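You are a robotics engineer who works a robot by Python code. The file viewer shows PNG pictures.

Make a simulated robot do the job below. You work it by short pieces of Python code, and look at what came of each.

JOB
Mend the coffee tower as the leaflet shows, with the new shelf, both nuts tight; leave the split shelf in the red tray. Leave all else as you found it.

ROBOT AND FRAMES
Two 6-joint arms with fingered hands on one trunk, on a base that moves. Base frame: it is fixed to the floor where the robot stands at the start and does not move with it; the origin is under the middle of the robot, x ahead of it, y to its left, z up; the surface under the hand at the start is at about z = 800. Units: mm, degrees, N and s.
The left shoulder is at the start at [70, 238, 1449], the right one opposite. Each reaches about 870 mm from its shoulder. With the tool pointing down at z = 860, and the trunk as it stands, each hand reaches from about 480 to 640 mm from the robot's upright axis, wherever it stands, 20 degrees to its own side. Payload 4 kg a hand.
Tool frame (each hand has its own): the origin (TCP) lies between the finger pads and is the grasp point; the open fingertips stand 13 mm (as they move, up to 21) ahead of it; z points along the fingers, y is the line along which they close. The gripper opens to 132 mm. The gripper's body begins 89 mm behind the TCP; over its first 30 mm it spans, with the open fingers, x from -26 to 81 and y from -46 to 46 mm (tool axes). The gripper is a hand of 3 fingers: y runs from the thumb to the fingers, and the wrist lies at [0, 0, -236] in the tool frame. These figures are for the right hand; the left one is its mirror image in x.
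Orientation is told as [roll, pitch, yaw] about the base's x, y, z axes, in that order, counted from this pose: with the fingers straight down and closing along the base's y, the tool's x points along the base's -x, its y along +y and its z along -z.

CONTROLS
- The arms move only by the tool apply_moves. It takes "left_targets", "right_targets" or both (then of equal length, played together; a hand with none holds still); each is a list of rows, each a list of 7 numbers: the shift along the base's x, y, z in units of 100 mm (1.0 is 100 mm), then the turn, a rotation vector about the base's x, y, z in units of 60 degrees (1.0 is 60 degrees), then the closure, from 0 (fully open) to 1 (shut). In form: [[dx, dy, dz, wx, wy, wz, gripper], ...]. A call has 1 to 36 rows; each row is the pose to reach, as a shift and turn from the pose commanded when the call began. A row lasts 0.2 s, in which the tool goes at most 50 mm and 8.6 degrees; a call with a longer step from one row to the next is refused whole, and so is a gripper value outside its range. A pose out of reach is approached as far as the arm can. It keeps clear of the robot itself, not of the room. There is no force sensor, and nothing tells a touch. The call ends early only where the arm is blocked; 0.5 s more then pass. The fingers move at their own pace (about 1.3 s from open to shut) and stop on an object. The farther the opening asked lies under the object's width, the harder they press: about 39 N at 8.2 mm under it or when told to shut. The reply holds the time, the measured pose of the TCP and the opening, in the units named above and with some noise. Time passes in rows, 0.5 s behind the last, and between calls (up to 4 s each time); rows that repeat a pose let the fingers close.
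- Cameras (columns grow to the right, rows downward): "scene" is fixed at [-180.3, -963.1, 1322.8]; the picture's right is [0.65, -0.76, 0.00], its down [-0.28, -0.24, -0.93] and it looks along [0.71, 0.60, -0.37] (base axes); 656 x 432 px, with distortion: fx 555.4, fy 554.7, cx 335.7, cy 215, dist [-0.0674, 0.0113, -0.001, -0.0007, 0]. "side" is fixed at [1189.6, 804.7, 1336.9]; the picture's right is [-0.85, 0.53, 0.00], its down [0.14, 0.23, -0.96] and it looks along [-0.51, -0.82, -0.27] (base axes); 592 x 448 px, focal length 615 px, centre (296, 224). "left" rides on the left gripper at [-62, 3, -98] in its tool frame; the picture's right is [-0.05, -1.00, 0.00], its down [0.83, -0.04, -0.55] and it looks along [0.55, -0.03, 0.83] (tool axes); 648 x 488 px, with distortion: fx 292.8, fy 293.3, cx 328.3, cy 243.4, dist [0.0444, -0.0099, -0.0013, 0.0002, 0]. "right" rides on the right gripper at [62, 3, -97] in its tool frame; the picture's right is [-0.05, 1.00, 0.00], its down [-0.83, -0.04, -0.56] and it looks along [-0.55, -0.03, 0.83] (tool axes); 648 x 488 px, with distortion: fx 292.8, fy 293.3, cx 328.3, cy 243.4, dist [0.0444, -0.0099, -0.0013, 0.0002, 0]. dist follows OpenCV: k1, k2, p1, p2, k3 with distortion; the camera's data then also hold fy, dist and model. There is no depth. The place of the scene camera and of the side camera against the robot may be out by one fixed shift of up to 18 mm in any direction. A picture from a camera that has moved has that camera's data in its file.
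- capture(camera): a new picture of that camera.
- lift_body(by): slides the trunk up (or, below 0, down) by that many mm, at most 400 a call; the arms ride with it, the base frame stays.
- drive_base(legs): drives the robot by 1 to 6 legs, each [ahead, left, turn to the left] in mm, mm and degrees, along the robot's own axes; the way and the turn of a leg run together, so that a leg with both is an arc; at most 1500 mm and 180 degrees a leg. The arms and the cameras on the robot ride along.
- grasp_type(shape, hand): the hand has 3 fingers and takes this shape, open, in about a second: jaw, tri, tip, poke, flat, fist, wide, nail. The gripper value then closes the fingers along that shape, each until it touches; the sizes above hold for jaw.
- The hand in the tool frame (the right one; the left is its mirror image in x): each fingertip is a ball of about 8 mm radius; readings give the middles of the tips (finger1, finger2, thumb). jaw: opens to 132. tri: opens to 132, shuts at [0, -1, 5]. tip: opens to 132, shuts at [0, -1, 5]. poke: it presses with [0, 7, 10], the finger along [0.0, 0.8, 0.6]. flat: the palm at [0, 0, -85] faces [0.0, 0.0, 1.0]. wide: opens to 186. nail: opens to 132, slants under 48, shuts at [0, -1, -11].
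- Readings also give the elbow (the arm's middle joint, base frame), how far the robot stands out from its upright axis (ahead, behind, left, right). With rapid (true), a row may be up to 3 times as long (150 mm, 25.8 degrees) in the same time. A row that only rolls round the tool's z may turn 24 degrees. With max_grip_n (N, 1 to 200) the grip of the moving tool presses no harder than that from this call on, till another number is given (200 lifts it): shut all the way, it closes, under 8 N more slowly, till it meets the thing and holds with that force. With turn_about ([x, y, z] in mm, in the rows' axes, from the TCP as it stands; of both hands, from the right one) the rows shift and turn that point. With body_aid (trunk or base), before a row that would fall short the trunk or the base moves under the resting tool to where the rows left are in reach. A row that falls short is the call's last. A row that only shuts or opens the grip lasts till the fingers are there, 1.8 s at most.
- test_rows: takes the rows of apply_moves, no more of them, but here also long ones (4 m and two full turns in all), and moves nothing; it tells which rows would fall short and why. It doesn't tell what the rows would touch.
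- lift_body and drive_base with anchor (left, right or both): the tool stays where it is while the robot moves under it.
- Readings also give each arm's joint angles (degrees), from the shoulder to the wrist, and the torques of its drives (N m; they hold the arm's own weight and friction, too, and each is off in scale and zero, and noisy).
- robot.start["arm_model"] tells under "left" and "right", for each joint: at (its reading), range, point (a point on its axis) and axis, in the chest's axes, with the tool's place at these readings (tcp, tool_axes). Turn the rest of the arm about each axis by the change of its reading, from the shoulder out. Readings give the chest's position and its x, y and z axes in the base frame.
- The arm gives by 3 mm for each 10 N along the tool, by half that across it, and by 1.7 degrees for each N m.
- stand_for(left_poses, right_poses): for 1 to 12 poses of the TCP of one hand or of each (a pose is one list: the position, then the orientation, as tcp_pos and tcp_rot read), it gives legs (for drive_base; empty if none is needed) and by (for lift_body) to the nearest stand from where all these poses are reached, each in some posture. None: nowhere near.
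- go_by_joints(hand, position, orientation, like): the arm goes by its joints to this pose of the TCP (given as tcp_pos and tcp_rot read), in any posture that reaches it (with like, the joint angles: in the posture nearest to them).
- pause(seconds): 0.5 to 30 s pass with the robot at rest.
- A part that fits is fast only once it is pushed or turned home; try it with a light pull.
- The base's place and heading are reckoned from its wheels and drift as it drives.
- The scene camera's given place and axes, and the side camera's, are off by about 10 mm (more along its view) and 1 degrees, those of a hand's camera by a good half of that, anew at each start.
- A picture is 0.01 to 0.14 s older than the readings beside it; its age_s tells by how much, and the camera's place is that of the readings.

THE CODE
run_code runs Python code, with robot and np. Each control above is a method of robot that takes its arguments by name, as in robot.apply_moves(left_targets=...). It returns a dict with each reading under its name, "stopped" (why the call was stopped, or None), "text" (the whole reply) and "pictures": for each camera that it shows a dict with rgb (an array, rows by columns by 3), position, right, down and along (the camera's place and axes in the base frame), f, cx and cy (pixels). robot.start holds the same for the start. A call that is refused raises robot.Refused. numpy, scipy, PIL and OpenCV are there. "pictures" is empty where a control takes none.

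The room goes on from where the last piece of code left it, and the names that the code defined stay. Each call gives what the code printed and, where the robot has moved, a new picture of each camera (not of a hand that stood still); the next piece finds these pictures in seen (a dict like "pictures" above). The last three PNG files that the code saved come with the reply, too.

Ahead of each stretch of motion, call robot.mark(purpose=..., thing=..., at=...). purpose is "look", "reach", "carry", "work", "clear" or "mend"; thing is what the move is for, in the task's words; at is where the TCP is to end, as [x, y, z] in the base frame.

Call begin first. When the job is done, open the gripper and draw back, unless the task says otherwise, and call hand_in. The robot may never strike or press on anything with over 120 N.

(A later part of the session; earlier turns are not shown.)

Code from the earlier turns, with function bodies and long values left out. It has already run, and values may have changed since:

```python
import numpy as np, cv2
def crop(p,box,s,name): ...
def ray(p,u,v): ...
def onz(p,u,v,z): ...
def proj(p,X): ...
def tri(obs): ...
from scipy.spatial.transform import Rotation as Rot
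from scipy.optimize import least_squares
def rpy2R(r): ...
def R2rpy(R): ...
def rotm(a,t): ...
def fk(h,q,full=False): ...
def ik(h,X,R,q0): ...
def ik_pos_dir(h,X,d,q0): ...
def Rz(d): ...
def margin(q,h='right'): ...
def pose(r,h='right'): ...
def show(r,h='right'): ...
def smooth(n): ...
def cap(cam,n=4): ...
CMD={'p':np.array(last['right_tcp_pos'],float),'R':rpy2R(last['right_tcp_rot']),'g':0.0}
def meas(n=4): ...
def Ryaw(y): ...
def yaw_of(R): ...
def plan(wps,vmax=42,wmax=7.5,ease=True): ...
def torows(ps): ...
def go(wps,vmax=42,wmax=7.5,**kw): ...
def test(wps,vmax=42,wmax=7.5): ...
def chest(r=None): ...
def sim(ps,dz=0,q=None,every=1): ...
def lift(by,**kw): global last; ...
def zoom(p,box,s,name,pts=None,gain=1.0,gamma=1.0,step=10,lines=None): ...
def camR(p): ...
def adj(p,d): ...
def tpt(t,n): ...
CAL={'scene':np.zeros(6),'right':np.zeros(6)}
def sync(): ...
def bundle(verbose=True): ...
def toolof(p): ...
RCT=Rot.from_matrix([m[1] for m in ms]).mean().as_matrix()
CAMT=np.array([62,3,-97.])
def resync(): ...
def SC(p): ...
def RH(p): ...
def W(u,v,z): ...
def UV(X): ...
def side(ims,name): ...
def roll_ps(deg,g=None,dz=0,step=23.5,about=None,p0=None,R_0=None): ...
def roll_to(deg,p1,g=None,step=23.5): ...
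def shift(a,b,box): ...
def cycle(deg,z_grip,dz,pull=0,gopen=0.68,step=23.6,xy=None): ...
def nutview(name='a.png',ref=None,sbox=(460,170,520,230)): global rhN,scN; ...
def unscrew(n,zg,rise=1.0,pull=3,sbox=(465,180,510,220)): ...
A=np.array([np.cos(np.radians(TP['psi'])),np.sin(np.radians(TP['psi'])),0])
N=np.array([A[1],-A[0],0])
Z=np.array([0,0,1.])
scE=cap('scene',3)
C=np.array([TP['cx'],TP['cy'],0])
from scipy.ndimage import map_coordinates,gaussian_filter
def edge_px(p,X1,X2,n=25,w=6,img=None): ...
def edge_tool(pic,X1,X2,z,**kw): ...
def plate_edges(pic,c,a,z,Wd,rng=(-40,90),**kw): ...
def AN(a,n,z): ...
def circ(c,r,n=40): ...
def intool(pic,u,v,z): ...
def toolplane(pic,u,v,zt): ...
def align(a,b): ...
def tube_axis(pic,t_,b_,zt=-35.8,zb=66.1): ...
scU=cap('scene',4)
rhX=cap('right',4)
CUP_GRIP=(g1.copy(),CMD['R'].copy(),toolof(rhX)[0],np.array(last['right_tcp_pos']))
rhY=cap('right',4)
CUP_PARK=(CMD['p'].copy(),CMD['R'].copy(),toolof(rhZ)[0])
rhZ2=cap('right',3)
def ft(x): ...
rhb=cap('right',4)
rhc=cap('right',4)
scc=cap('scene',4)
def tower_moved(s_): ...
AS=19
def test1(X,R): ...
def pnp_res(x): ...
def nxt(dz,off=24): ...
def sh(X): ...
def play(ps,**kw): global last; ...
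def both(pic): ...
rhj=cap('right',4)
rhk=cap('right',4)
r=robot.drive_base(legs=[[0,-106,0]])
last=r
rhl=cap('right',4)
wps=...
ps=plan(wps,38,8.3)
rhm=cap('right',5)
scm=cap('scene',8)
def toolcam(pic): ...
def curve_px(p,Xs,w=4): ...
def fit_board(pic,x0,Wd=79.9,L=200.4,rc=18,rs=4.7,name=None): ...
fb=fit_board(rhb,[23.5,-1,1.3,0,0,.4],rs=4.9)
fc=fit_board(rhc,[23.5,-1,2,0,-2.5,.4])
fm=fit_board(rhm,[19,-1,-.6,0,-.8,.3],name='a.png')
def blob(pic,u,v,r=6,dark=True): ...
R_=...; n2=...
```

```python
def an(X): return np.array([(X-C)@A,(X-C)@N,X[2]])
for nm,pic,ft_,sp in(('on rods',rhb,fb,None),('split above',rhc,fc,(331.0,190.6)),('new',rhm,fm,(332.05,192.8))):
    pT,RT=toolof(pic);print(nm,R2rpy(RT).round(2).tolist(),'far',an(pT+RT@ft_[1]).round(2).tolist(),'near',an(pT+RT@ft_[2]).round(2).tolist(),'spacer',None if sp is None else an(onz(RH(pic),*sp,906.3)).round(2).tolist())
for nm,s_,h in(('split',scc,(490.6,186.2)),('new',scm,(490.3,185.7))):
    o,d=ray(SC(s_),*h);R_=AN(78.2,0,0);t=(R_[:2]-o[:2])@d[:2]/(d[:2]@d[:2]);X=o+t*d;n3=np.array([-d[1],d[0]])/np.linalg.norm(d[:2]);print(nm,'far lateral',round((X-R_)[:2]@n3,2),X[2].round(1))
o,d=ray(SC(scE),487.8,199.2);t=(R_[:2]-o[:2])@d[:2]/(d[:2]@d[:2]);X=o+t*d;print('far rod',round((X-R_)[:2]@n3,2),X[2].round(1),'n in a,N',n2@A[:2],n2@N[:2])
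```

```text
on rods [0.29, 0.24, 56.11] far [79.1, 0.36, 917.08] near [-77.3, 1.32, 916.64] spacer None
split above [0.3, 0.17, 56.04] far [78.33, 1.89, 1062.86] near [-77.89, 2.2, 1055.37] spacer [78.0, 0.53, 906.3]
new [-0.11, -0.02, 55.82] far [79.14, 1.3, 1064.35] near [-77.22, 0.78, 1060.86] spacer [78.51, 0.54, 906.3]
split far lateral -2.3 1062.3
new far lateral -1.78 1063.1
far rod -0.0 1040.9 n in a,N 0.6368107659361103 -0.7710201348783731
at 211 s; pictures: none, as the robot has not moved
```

```python
robot.mark(purpose='work',thing='new shelf, onto both rods',at=AN(AS,0,917).round(1).tolist())
p=CMD['p']-0.4*A-0.8*N
go([(p-Z*6,None,None,4)])
def check_board(x0,sp=None,**kw):
    global rhn,scn
    rhn=cap('right',4);scn=cap('scene',6);f=fit_board(rhn,x0,**kw);pT,RT=both(rhn)
    print('tcp',an(pT).round(2).tolist(),'far',an(pT+RT@f[1]).round(2).tolist(),'near',an(pT+RT@f[2]).round(2).tolist(),'tq',last['right_joint torques']);return f
def lateral(s_,uv,a_):
    o,d=ray(SC(s_),*uv);R_=AN(a_,0,0);t=(R_[:2]-o[:2])@d[:2]/(d[:2]@d[:2]);X=o+t*d;n2=np.array([-d[1],d[0]])/np.linalg.norm(d[:2]);return round(float((X-R_)[:2]@n2),2),round(float(X[2]),1)
fn=check_board(fm[0][:6])
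print('near lateral',lateral(scn,blob(scn,552,227.5),-78.2),'spacer shift',shift(rhm,rhn,(312,172,350,197)))
zoom(scn,(450,160,600,280),8,'b.png',gamma=.8);zoom(rhn,(290,150,380,230),10,'a.png')
```

```text
t 211.6 stop None pos [553.5, -678.6, 1056.8] rot [0.0, -0.1, 55.9] w 72.1 q [11.8, 62.4, 0.0, 79.5, 60.9, -96.6, -155.4] chest [118.2, -79.7, 1411.2]
   err [0.8 2.8 0.8] [ 0.1 -0.1 -0.2]
pose [19.86, -1.2, 1.21, -0.31, -1.27, 0.26, 18.73, 4.65] med 0.1 far hole [-58.32, -1.56, -0.53] near hole [98.04, -0.83, 2.95]
tcp [20.85, -1.29, 1056.48] far [79.17, 0.14, 1057.04] near [-77.19, -0.24, 1053.48] tq [5.62, 16.26, -1.15, 2.25, -0.26, 0.0, 0.07]
near lateral (0.05, 1053.9) spacer shift [-0.38999998569488525, 2.009999990463257]
at 212 s; pictures: scene, right, side, b.png, a.png
```

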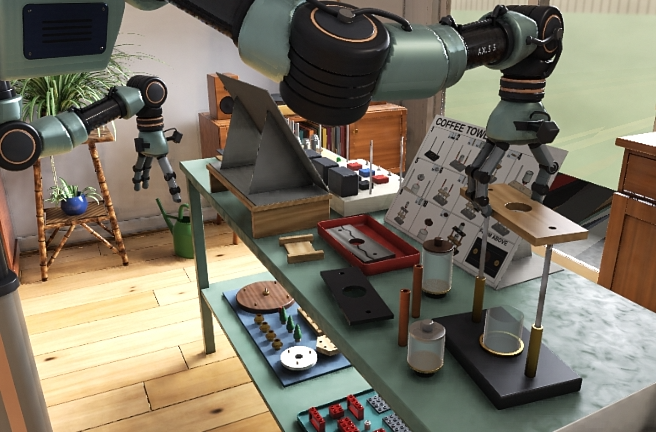

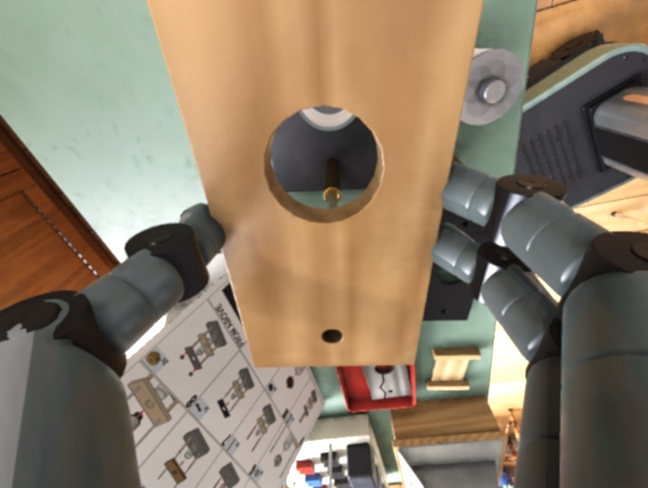

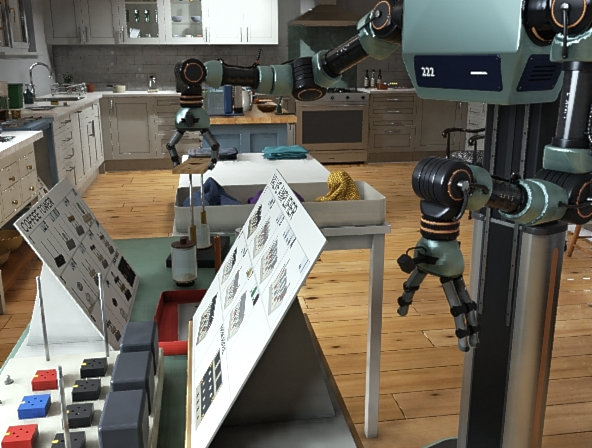

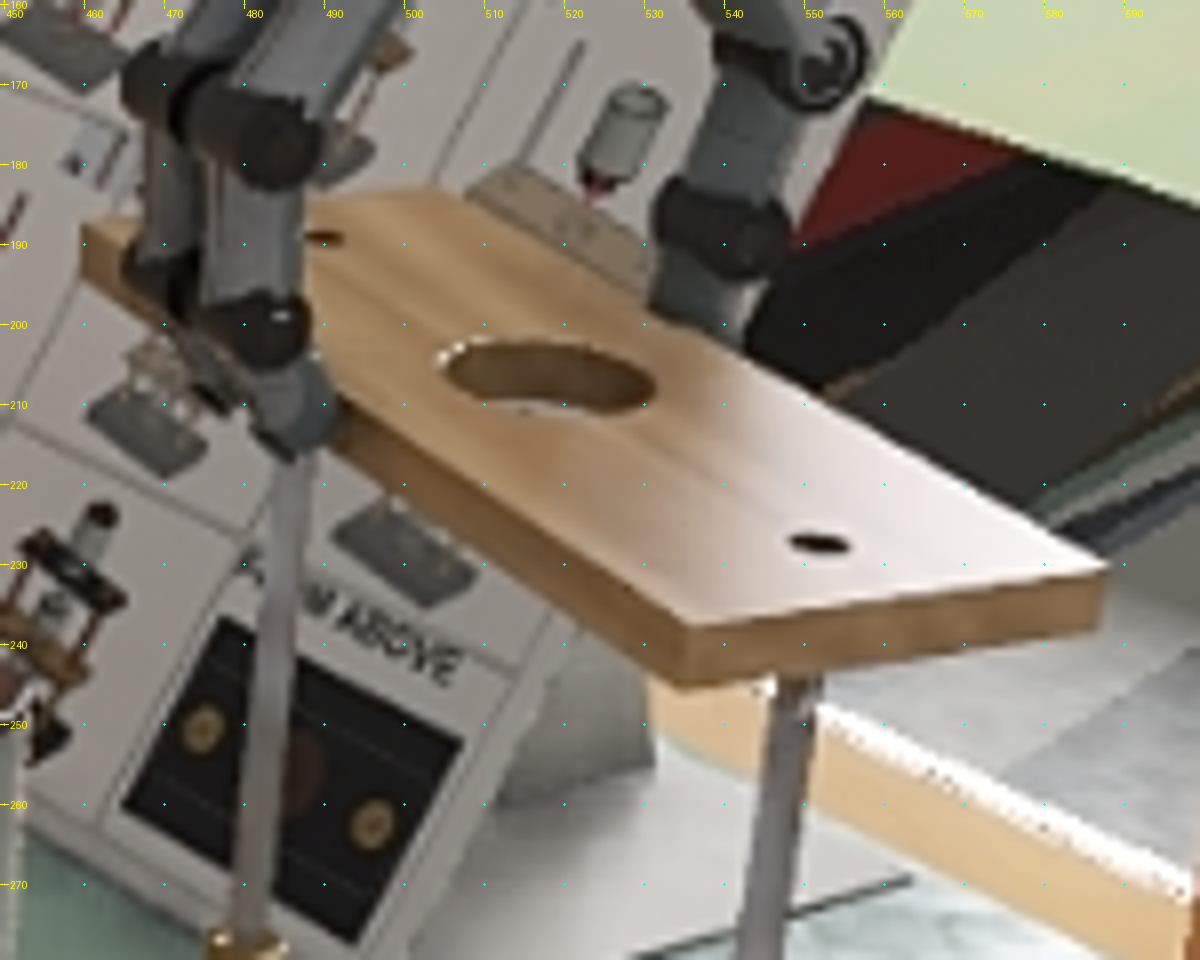

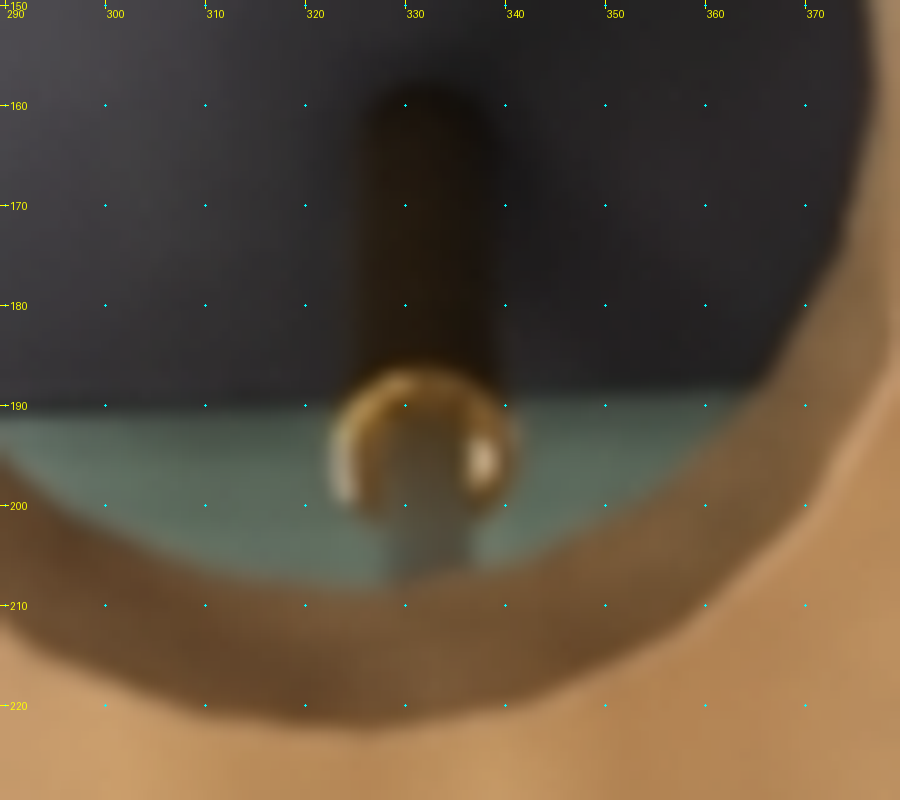

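```python
go([(CMD['p']-Z*12,None,None,3)])
fn=check_board(fn[0][:6])
zoom(scn,(450,160,600,280),8,'b.png',gamma=.8);zoom(rhn,(240,280,420,380),5,'a.png');tower_moved(scn)
```

```text
t 212.9 stop None pos [552.6, -680.7, 1043.4] rot [0.0, -0.1, 55.9] w 72.0 q [11.8, 60.9, 0.0, 78.2, 59.3, -95.7, -156.5] chest [118.0, -79.4, 1411.2]
   err [-0.1  0.7 -0.6] [ 0.1 -0.1 -0.2]
pose [20.0, -1.1, 1.29, -0.13, -2.01, 0.2, 18.7, 4.69] med 0.1 far hole [-58.15, -1.37, -1.45] near hole [98.15, -0.83, 4.03]
tcp [19.63, -0.66, 1043.75] far [77.79, 0.53, 1045.2] near [-78.51, 0.48, 1039.72] tq [5.81, 16.83, -1.26, 2.33, -0.29, 0.39, 0.08]
base corners shift px [[-0.20999999344348907, 0.009999999776482582], [-0.10999999940395355, -0.009999999776482582]]
at 213 s; pictures: scene, right, side, b.png, a.png
```

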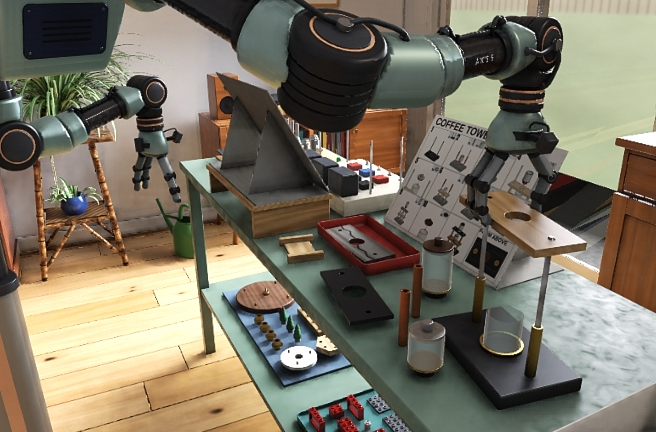

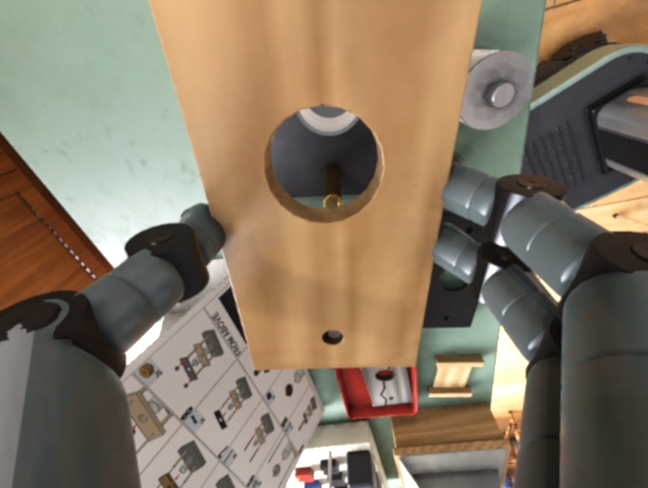

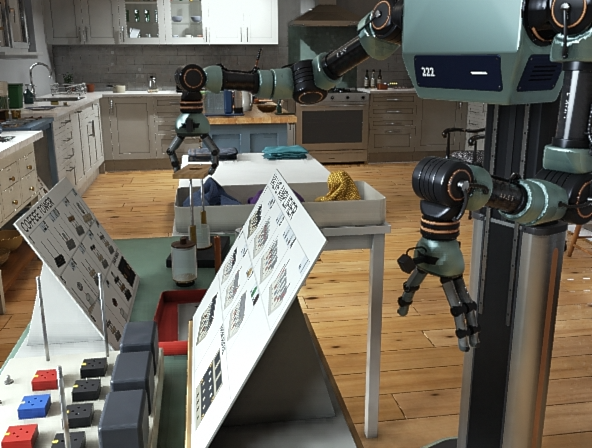

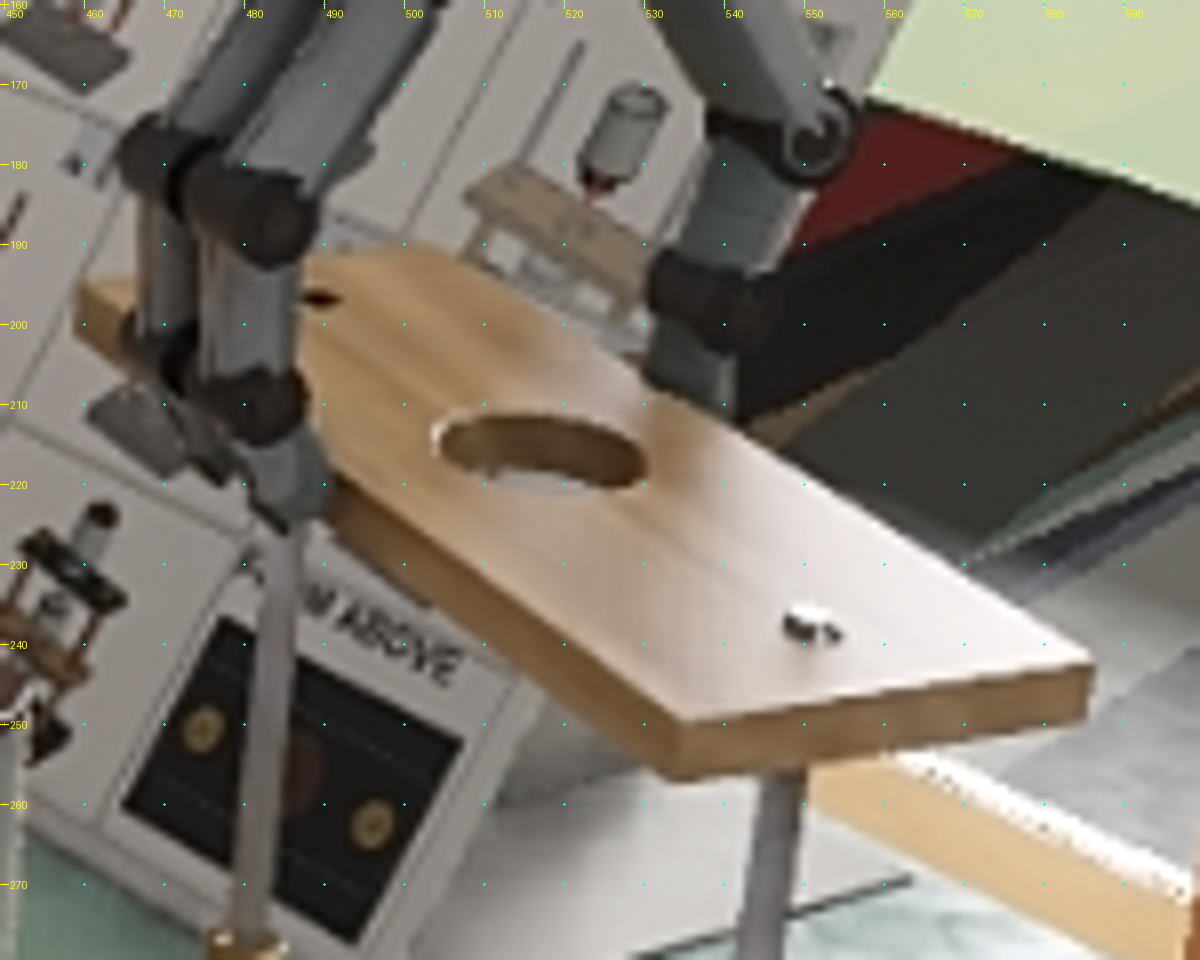

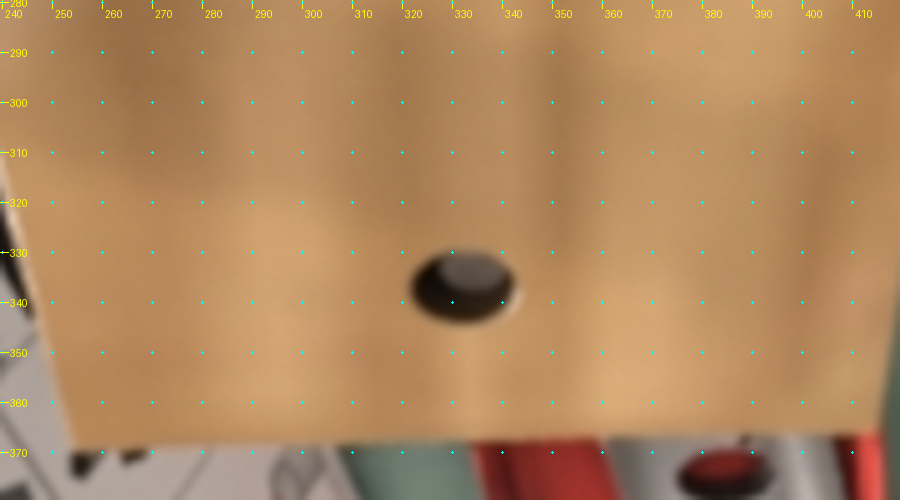

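```python
p=CMD['p']-0.4*N+0.3*A
go([(p*[1,1,0]+Z*975,None,None,11)])
fn=check_board(fn[0][:6])
if abs(fn[0][4])<4.5:
    go([(p*[1,1,0]+Z*928,None,None,11),(p*[1,1,0]+Z*915.5,None,None,4)])
    fn=check_board(np.r_[fn[0][:4],-.6,fn[0][5]])
zoom(scn,(440,180,600,400),5,'b.png',gamma=.8);tower_moved(scn)
```

```text
t 214.9 stop None pos [553.3, -680.2, 973.4] rot [0.0, -0.2, 56.1] w 72.0 q [11.9, 53.3, 0.0, 70.9, 51.8, -90.1, -161.4] chest [117.9, -79.2, 1411.3]
   err [ 0.7  0.7 -1.6] [ 0.2 -0.1 -0. ]
pose [20.05, -0.94, 1.21, 0.32, -2.15, 0.15, 18.71, 5.01] med 0.1 far hole [-58.1, -1.15, -1.72] near hole [98.19, -0.74, 4.14]
tcp [20.08, -0.68, 974.4] far [78.18, 0.24, 976.28] near [-78.09, 0.46, 970.01] tq [5.59, 16.6, -1.24, 3.54, -0.21, 0.63, 0.22]
t 216.9 stop None pos [553.2, -681.1, 917.8] rot [-0.2, 0.0, 56.0] w 71.7 q [13.9, 47.2, 0.0, 62.0, 45.7, -84.3, -166.4] chest [117.2, -78.7, 1410.6]
   err [ 0.6 -0.2  2.3] [-0.1 -0.2 -0.1]
pose [19.9, -0.91, 0.23, 0.21, -0.09, 0.27, 18.69, 4.86] med 0.09 far hole [-58.3, -1.28, 0.11] near hole [98.1, -0.54, 0.36]
tcp [19.03, -1.11, 917.62] far [77.33, -0.04, 917.39] near [-79.07, -0.21, 917.47] tq [4.82, 12.58, -1.26, 2.24, -0.36, 0.67, 0.03]
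base corners shift px [[-0.03999999910593033, -0.07000000029802322], [-0.10000000149011612, -0.019999999552965164]]
at 217 s; pictures: scene, right, side, b.png
```

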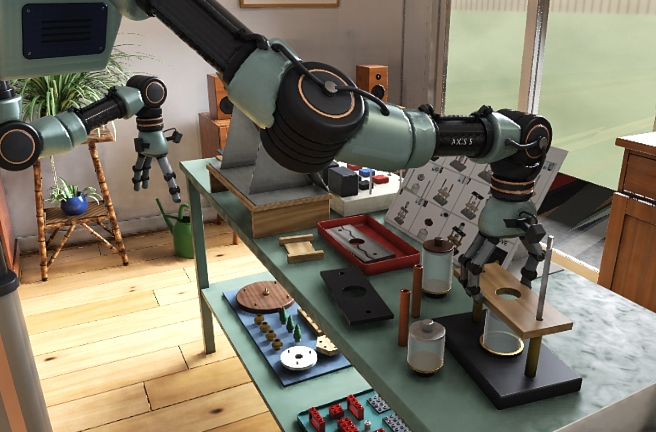

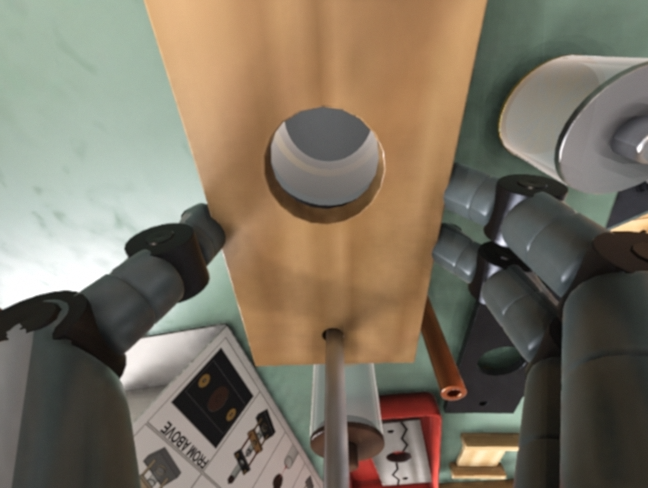

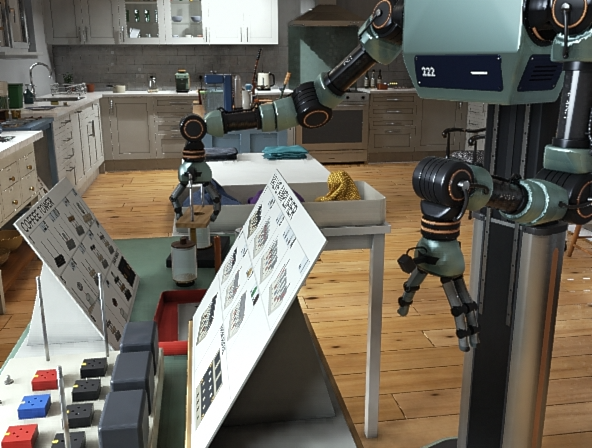

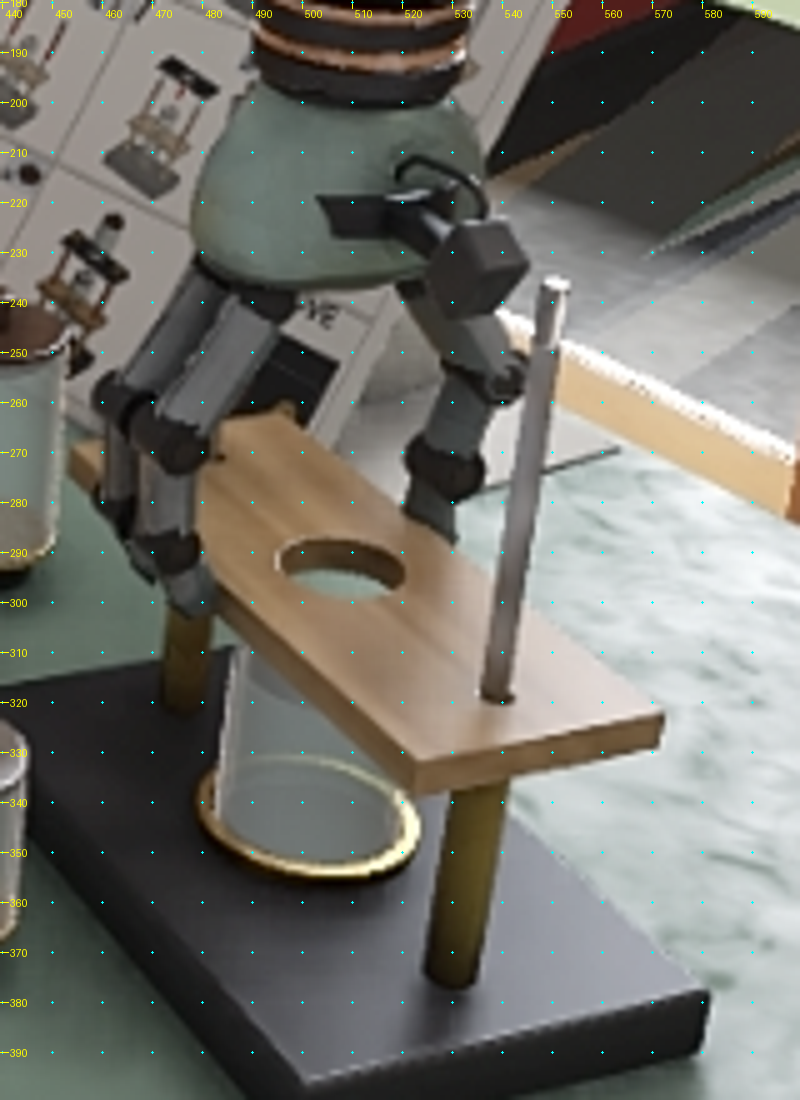

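```python
robot.mark(purpose='clear',thing='new shelf',at=AN(AS,0,995).round(1).tolist())
play([(CMD['p'].copy(),CMD['R'],0.24)])
lift(79)
rho=cap('right',4);sco=cap('scene',4);pT,RT=both(rho);print('tcp-cmd',pT-CMD['p'],np.degrees(Rot.from_matrix(RT@CMD['R'].T).as_rotvec()))
fo=fit_board(rho,[20,-1,77.5,0,0,.2]);HOLE=pT+RT@fo[0][:3];print('hole',an(HOLE))
cp=CUP_PARK[0].copy();cp[2]=0
robot.mark(purpose='reach',thing='filter cup',at=(cp+Z*858).round(1).tolist())
wps=[(AN(12,-62,990),Ryaw(42),0.36),(AN(7,-112,945),Ryaw(29),0.42),(cp+Z*905,Ryaw(25),0.42,30),(cp+Z*872,None,None,25),(cp+Z*859,None,None,8)]
ps=plan(wps,38,8.3);q=sim(ps,every=3);play(ps)
rhp=cap('right',4);print(toolof(rhp)[0],CUP_PARK[2])
side([zoom(p_,(220,100,440,340),3,None,gamma=.8,step=20) for p_ in(rhZ2,rhp)],'a.png');print(shift(rhZ2,rhp,(295,225,380,310)))
```

```text
t 218.5 stop None pos [552.7, -681.6, 915.7] rot [-0.1, -0.2, 55.9] w 96.6 q [13.9, 47.1, 0.0, 61.9, 45.6, -84.0, -166.4] chest [118.7, -80.2, 1411.4]
   err [ 0.1 -0.7  0.2] [ 0.1 -0.2 -0.2]
t 220.0 stop None pos [552.5, -682.0, 993.7] rot [-0.1, -0.2, 55.9] w 96.6 q [13.9, 47.0, 0.0, 61.8, 45.6, -84.0, -166.4] chest [118.1, -79.3, 1489.5]
   err [-0.1 -1.1 -0.8] [-935.0, 5.0]
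tcp-cmd [ 0.7 -0.7 -0.8] [-0.  -0.1 -0.2]
pose [21.59, -0.46, 76.22, -0.07, -0.81, 0.29, 17.1, 4.35] med 0.13 far hole [-56.6, -0.86, 75.11] near hole [99.78, -0.06, 77.33]
hole [ -2.8   0.4 917.5]
0 [ 537.  -672.6  993.2] 52 [   9.3   48.6   66.1   48.2  -83.3 -160. ] 0.0
3 [ 455.3 -628.9  946.1] 29 [ -14.4   53.6   82.9   55.4  -71.5 -125.5] 0.0
6 [ 440.8 -621.6  870.8] 25 [  -9.7   42.5   70.6   46.6  -66.4 -129.3] 0.0
8 [ 440.8 -621.6  859. ] 25 [  -8.2   40.8   67.6   45.4  -65.4 -131. ] 0.0
t 222.2 stop None pos [440.8, -621.3, 859.3] rot [0.1, 0.0, 25.1] w 76.3 q [-8.8, 41.0, 0.0, 68.6, 45.5, -65.6, -130.5] chest [116.6, -80.9, 1489.5]
   err [0.  0.3 0.3] [0.1 0.  0.1]
[ 441.  -621.8  859.3] [ 440.7 -622.9  859.4]
[-0.1899999976158142, -6.429999828338623]
at 222 s; pictures: scene, right, left, side, a.png
```

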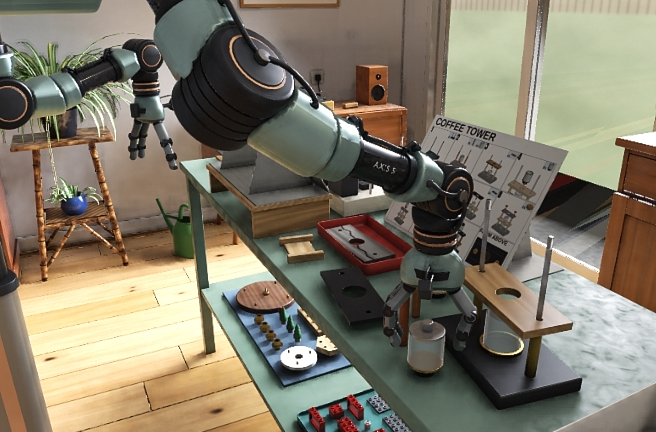

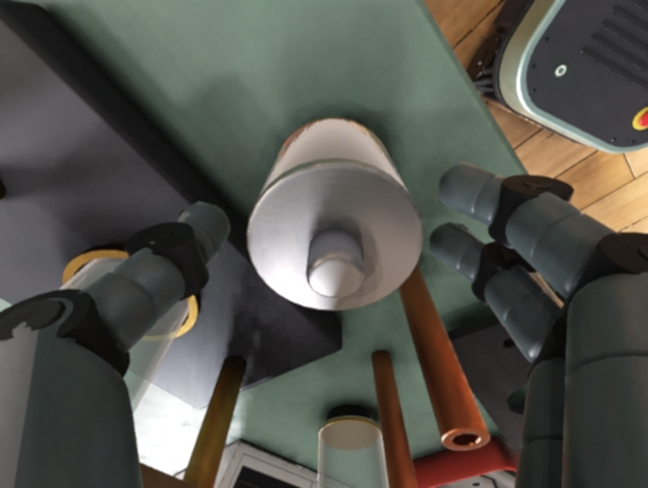

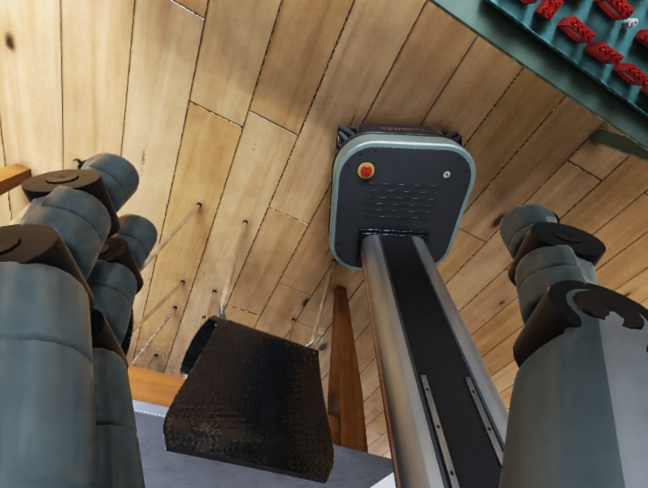

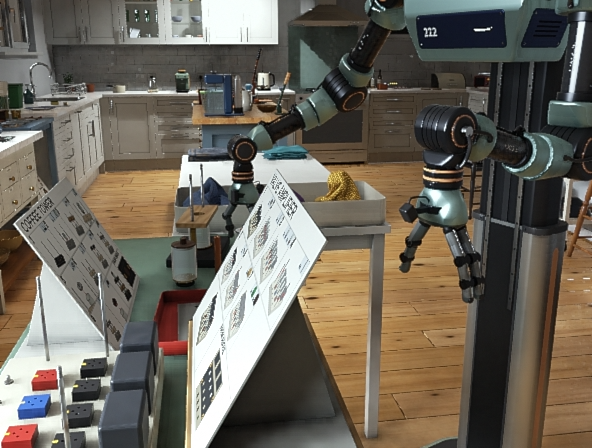

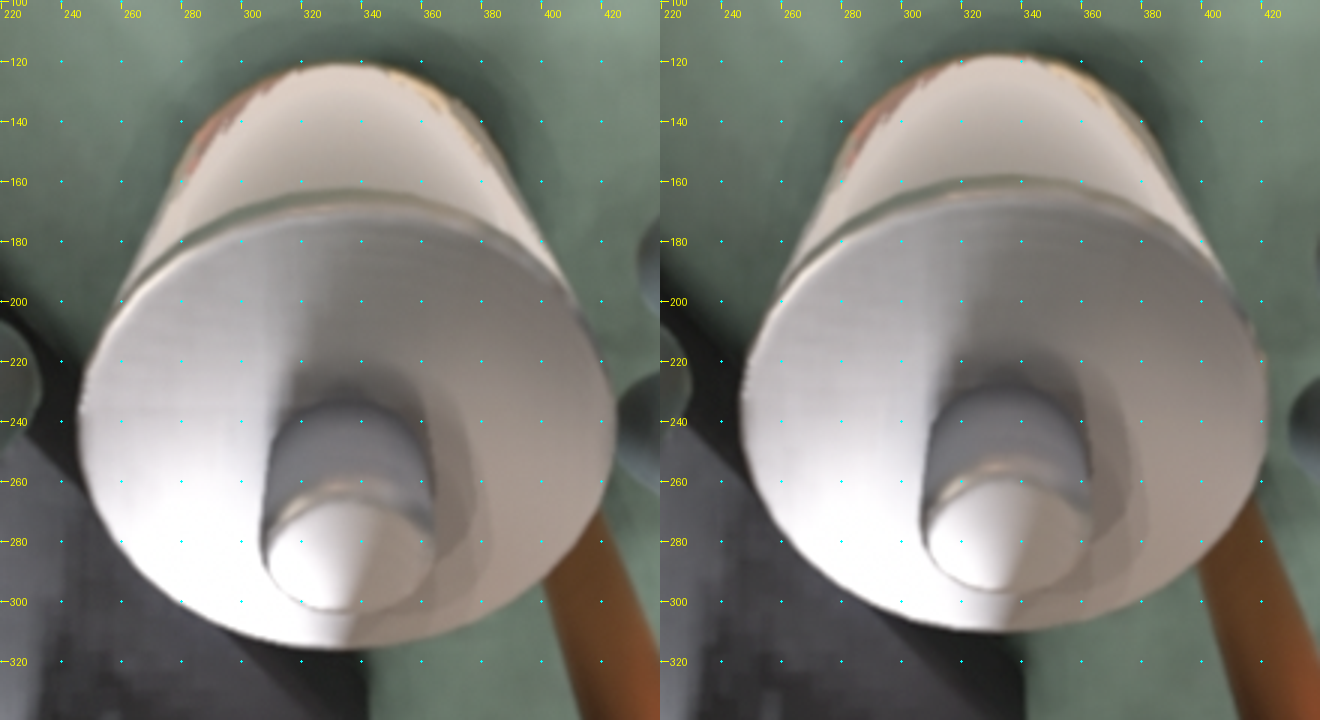

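```python
import inspect
print(CMD)
r=cap('right'); s=cap('scene'); sd=cap('side')
from PIL import Image
Image.fromarray(r['rgb']).save('r.png'); Image.fromarray(s['rgb']).save('s.png'); Image.fromarray(sd['rgb']).save('sd.png')
print(both(r))
```

```text
{'p': array([ 440.8, -621.6,  859. ]), 'R': array([[-0.9, -0.4,  0. ],
       [-0.4,  0.9,  0. ],
       [-0. ,  0. , -1. ]]), 'g': 0.42}
(array([ 440.9, -621.5,  859.3]), array([[-0.9, -0.4, -0. ],
       [-0.4,  0.9,  0. ],
       [ 0. ,  0. , -1. ]]))
at 222 s; pictures: r.png, s.png, sd.png
```

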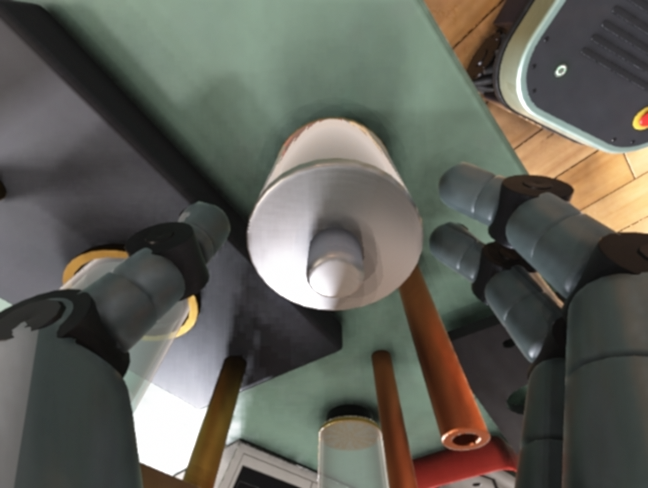

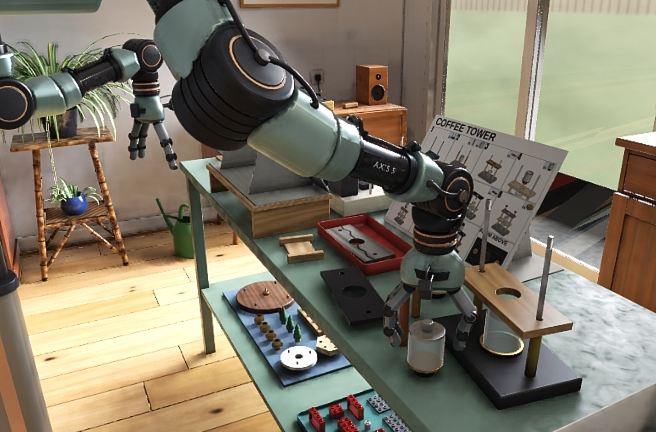

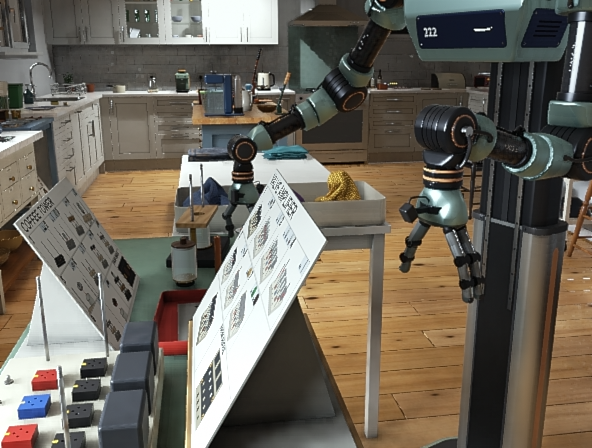

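```python
print(CUP_GRIP)
for n_ in ('rhX','rhY'):
    print(n_,toolof(globals()[n_]))
side([Image.fromarray(rhX['rgb']),Image.fromarray(rhY['rgb'])],'a.png')
zoom(s,(380,270,600,420),4,'b.png',step=20)
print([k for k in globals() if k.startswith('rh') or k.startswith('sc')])
```

```text
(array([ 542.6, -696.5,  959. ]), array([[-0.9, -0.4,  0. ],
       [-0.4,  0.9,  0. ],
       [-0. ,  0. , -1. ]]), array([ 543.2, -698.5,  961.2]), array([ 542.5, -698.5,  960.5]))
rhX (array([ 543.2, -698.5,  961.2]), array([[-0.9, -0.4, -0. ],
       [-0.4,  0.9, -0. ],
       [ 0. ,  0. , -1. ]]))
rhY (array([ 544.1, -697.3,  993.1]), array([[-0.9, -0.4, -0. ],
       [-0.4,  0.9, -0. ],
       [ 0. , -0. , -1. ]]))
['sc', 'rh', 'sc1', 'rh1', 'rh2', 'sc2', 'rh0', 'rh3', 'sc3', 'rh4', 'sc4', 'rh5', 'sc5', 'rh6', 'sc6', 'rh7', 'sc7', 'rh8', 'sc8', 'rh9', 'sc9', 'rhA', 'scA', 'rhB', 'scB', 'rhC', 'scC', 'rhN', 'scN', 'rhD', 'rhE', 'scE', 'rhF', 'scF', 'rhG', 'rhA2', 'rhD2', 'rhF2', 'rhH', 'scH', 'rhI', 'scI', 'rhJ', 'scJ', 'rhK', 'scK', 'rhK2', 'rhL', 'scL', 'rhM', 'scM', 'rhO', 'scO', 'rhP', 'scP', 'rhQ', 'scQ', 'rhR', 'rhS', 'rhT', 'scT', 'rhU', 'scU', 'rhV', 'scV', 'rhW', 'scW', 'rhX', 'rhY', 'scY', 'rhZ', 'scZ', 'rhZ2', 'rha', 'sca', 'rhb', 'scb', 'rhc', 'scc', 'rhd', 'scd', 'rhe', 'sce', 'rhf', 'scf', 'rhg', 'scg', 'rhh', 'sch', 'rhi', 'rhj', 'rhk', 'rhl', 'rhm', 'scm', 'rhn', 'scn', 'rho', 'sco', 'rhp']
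at 222 s; pictures: a.png, b.png
```

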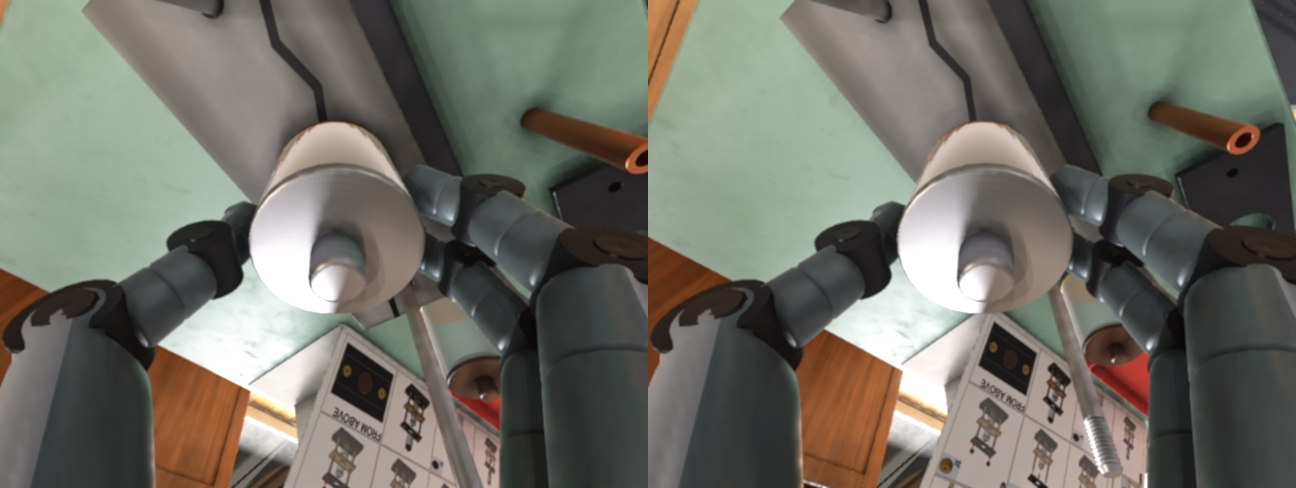

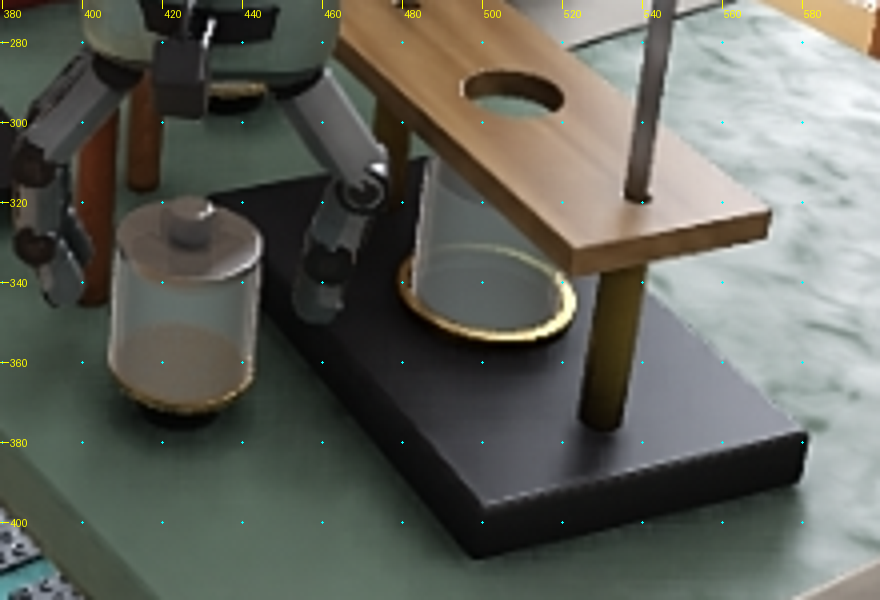

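```python
p0=CMD['p']+[0,0,-1.0];R25=Ryaw(25)
play([(p0,R25,0.5),(p0,R25,1.0),(p0,R25,1.0)],max_grip_n=15)
rq=cap('right',3)
print(last['right_opening'] if 'right_opening' in last else [k for k in last])
side([zoom(rhX,(230,100,440,330),3,None,step=20),zoom(rq,(230,100,440,330),3,None,step=20)],'a.png')
```

```text
t 224.1 stop None pos [441.1, -620.0, 858.1] rot [0.1, 0.1, 25.1] w 46.3 q [-8.9, 41.0, 0.0, 68.7, 45.4, -65.5, -130.4] chest [116.9, -81.3, 1489.5]
   err [0.3 1.6 0.1] [0.  0.1 0.1]
['stopped', 'text', 'clock', 'left_tcp_pos', 'left_tcp_rot', 'left_grip_width', 'left_shape', 'left_fingertips', 'left_joint angles', 'left_joint torques', 'left_elbow', 'right_tcp_pos', 'right_tcp_rot', 'right_grip_width', 'right_shape', 'right_fingertips', 'right_joint angles', 'right_joint torques', 'right_elbow', "right joints allow a turn about the tool's z of", 'trunk travel left (down, up)', 'robot x, y, heading', 'stands out', 'chest position', 'chest axes', 'pictures']
at 224 s; pictures: scene, right, side, a.png
```

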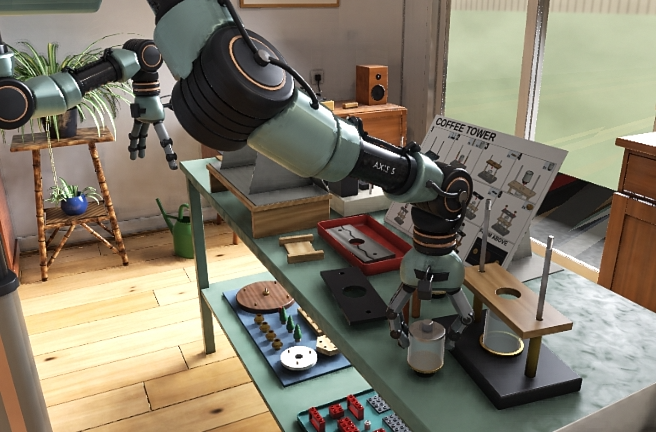

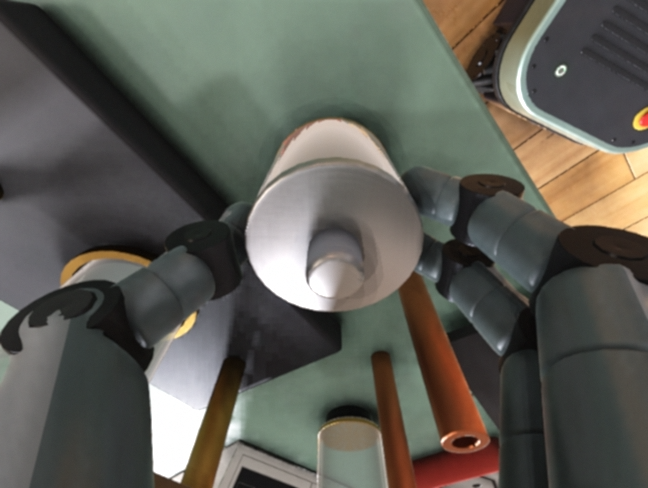

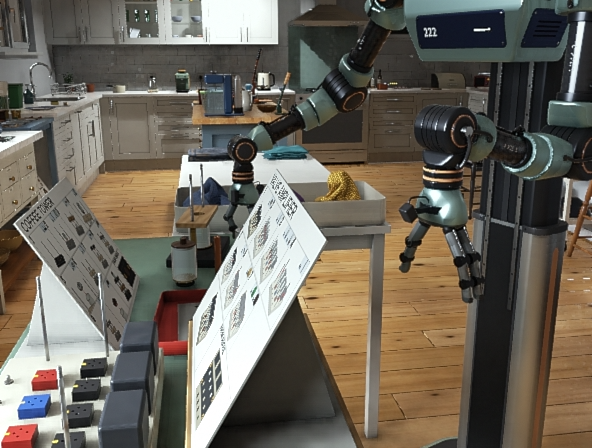

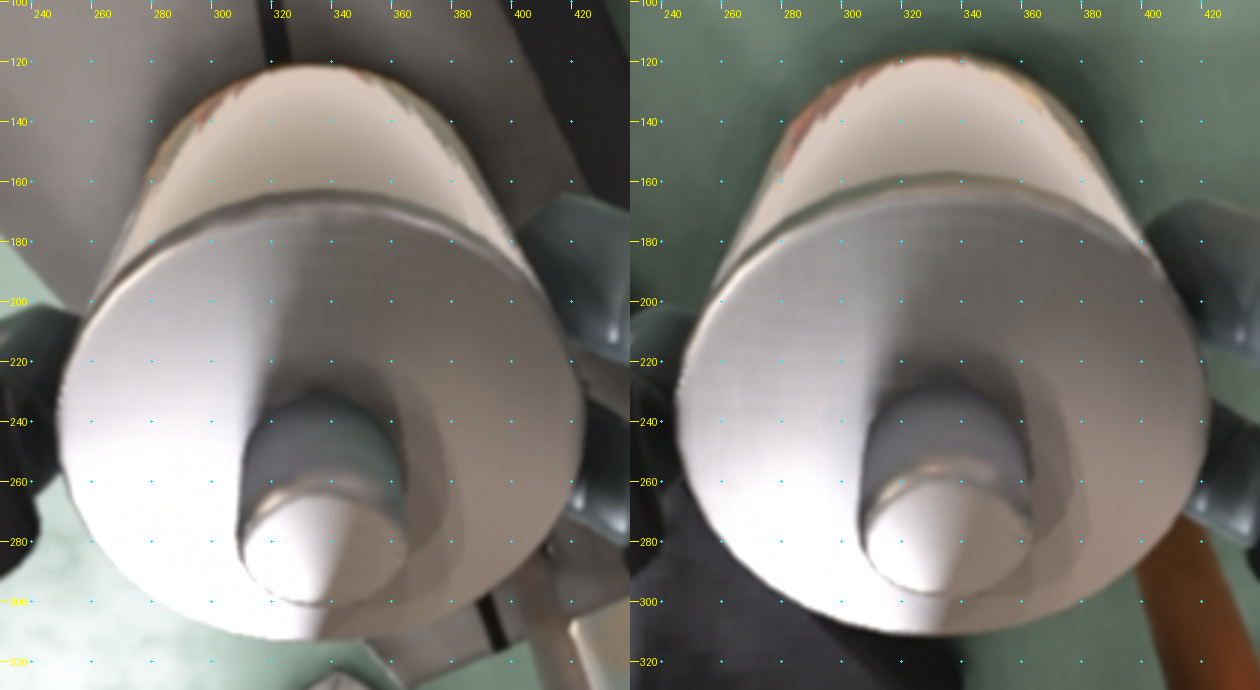

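```python
tgt=np.array([543.7,-698.2,983.])
robot.mark(purpose="carry",thing="filter cup",at=[543.7,-698.2,960])
go([(AN(5,-127,905),None,None,22),(AN(8,-108,955),None,None,32),(AN(9,-62,993),None,None,32),(np.array([538,-694.5,993.]),None,None,26),(tgt,None,None,7)])
rq=cap('right',3);sq=cap('scene',4);print(both(rq))
side([zoom(rhY,(230,100,440,330),3,None,step=20),zoom(rq,(230,100,440,330),3,None,step=20)],'a.png')
zoom(sq,(460,220,560,320),9,'b.png',step=10,gamma=.8)
```

```text
t 226.8 stop None pos [545.6, -697.1, 982.9] rot [0.1, 0.0, 25.1] w 45.9 q [15.0, 47.2, 0.0, 56.8, 45.8, -81.8, -139.2] chest [118.4, -80.2, 1490.2]
   err [ 1.9  1.1 -0.1] [0.1 0.  0.1]
(array([ 545.6, -697.3,  982.9]), array([[-0.9, -0.4, -0. ],
       [-0.4,  0.9,  0. ],
       [ 0. ,  0. , -1. ]]))
at 227 s; pictures: scene, right, side, a.png, b.png
```

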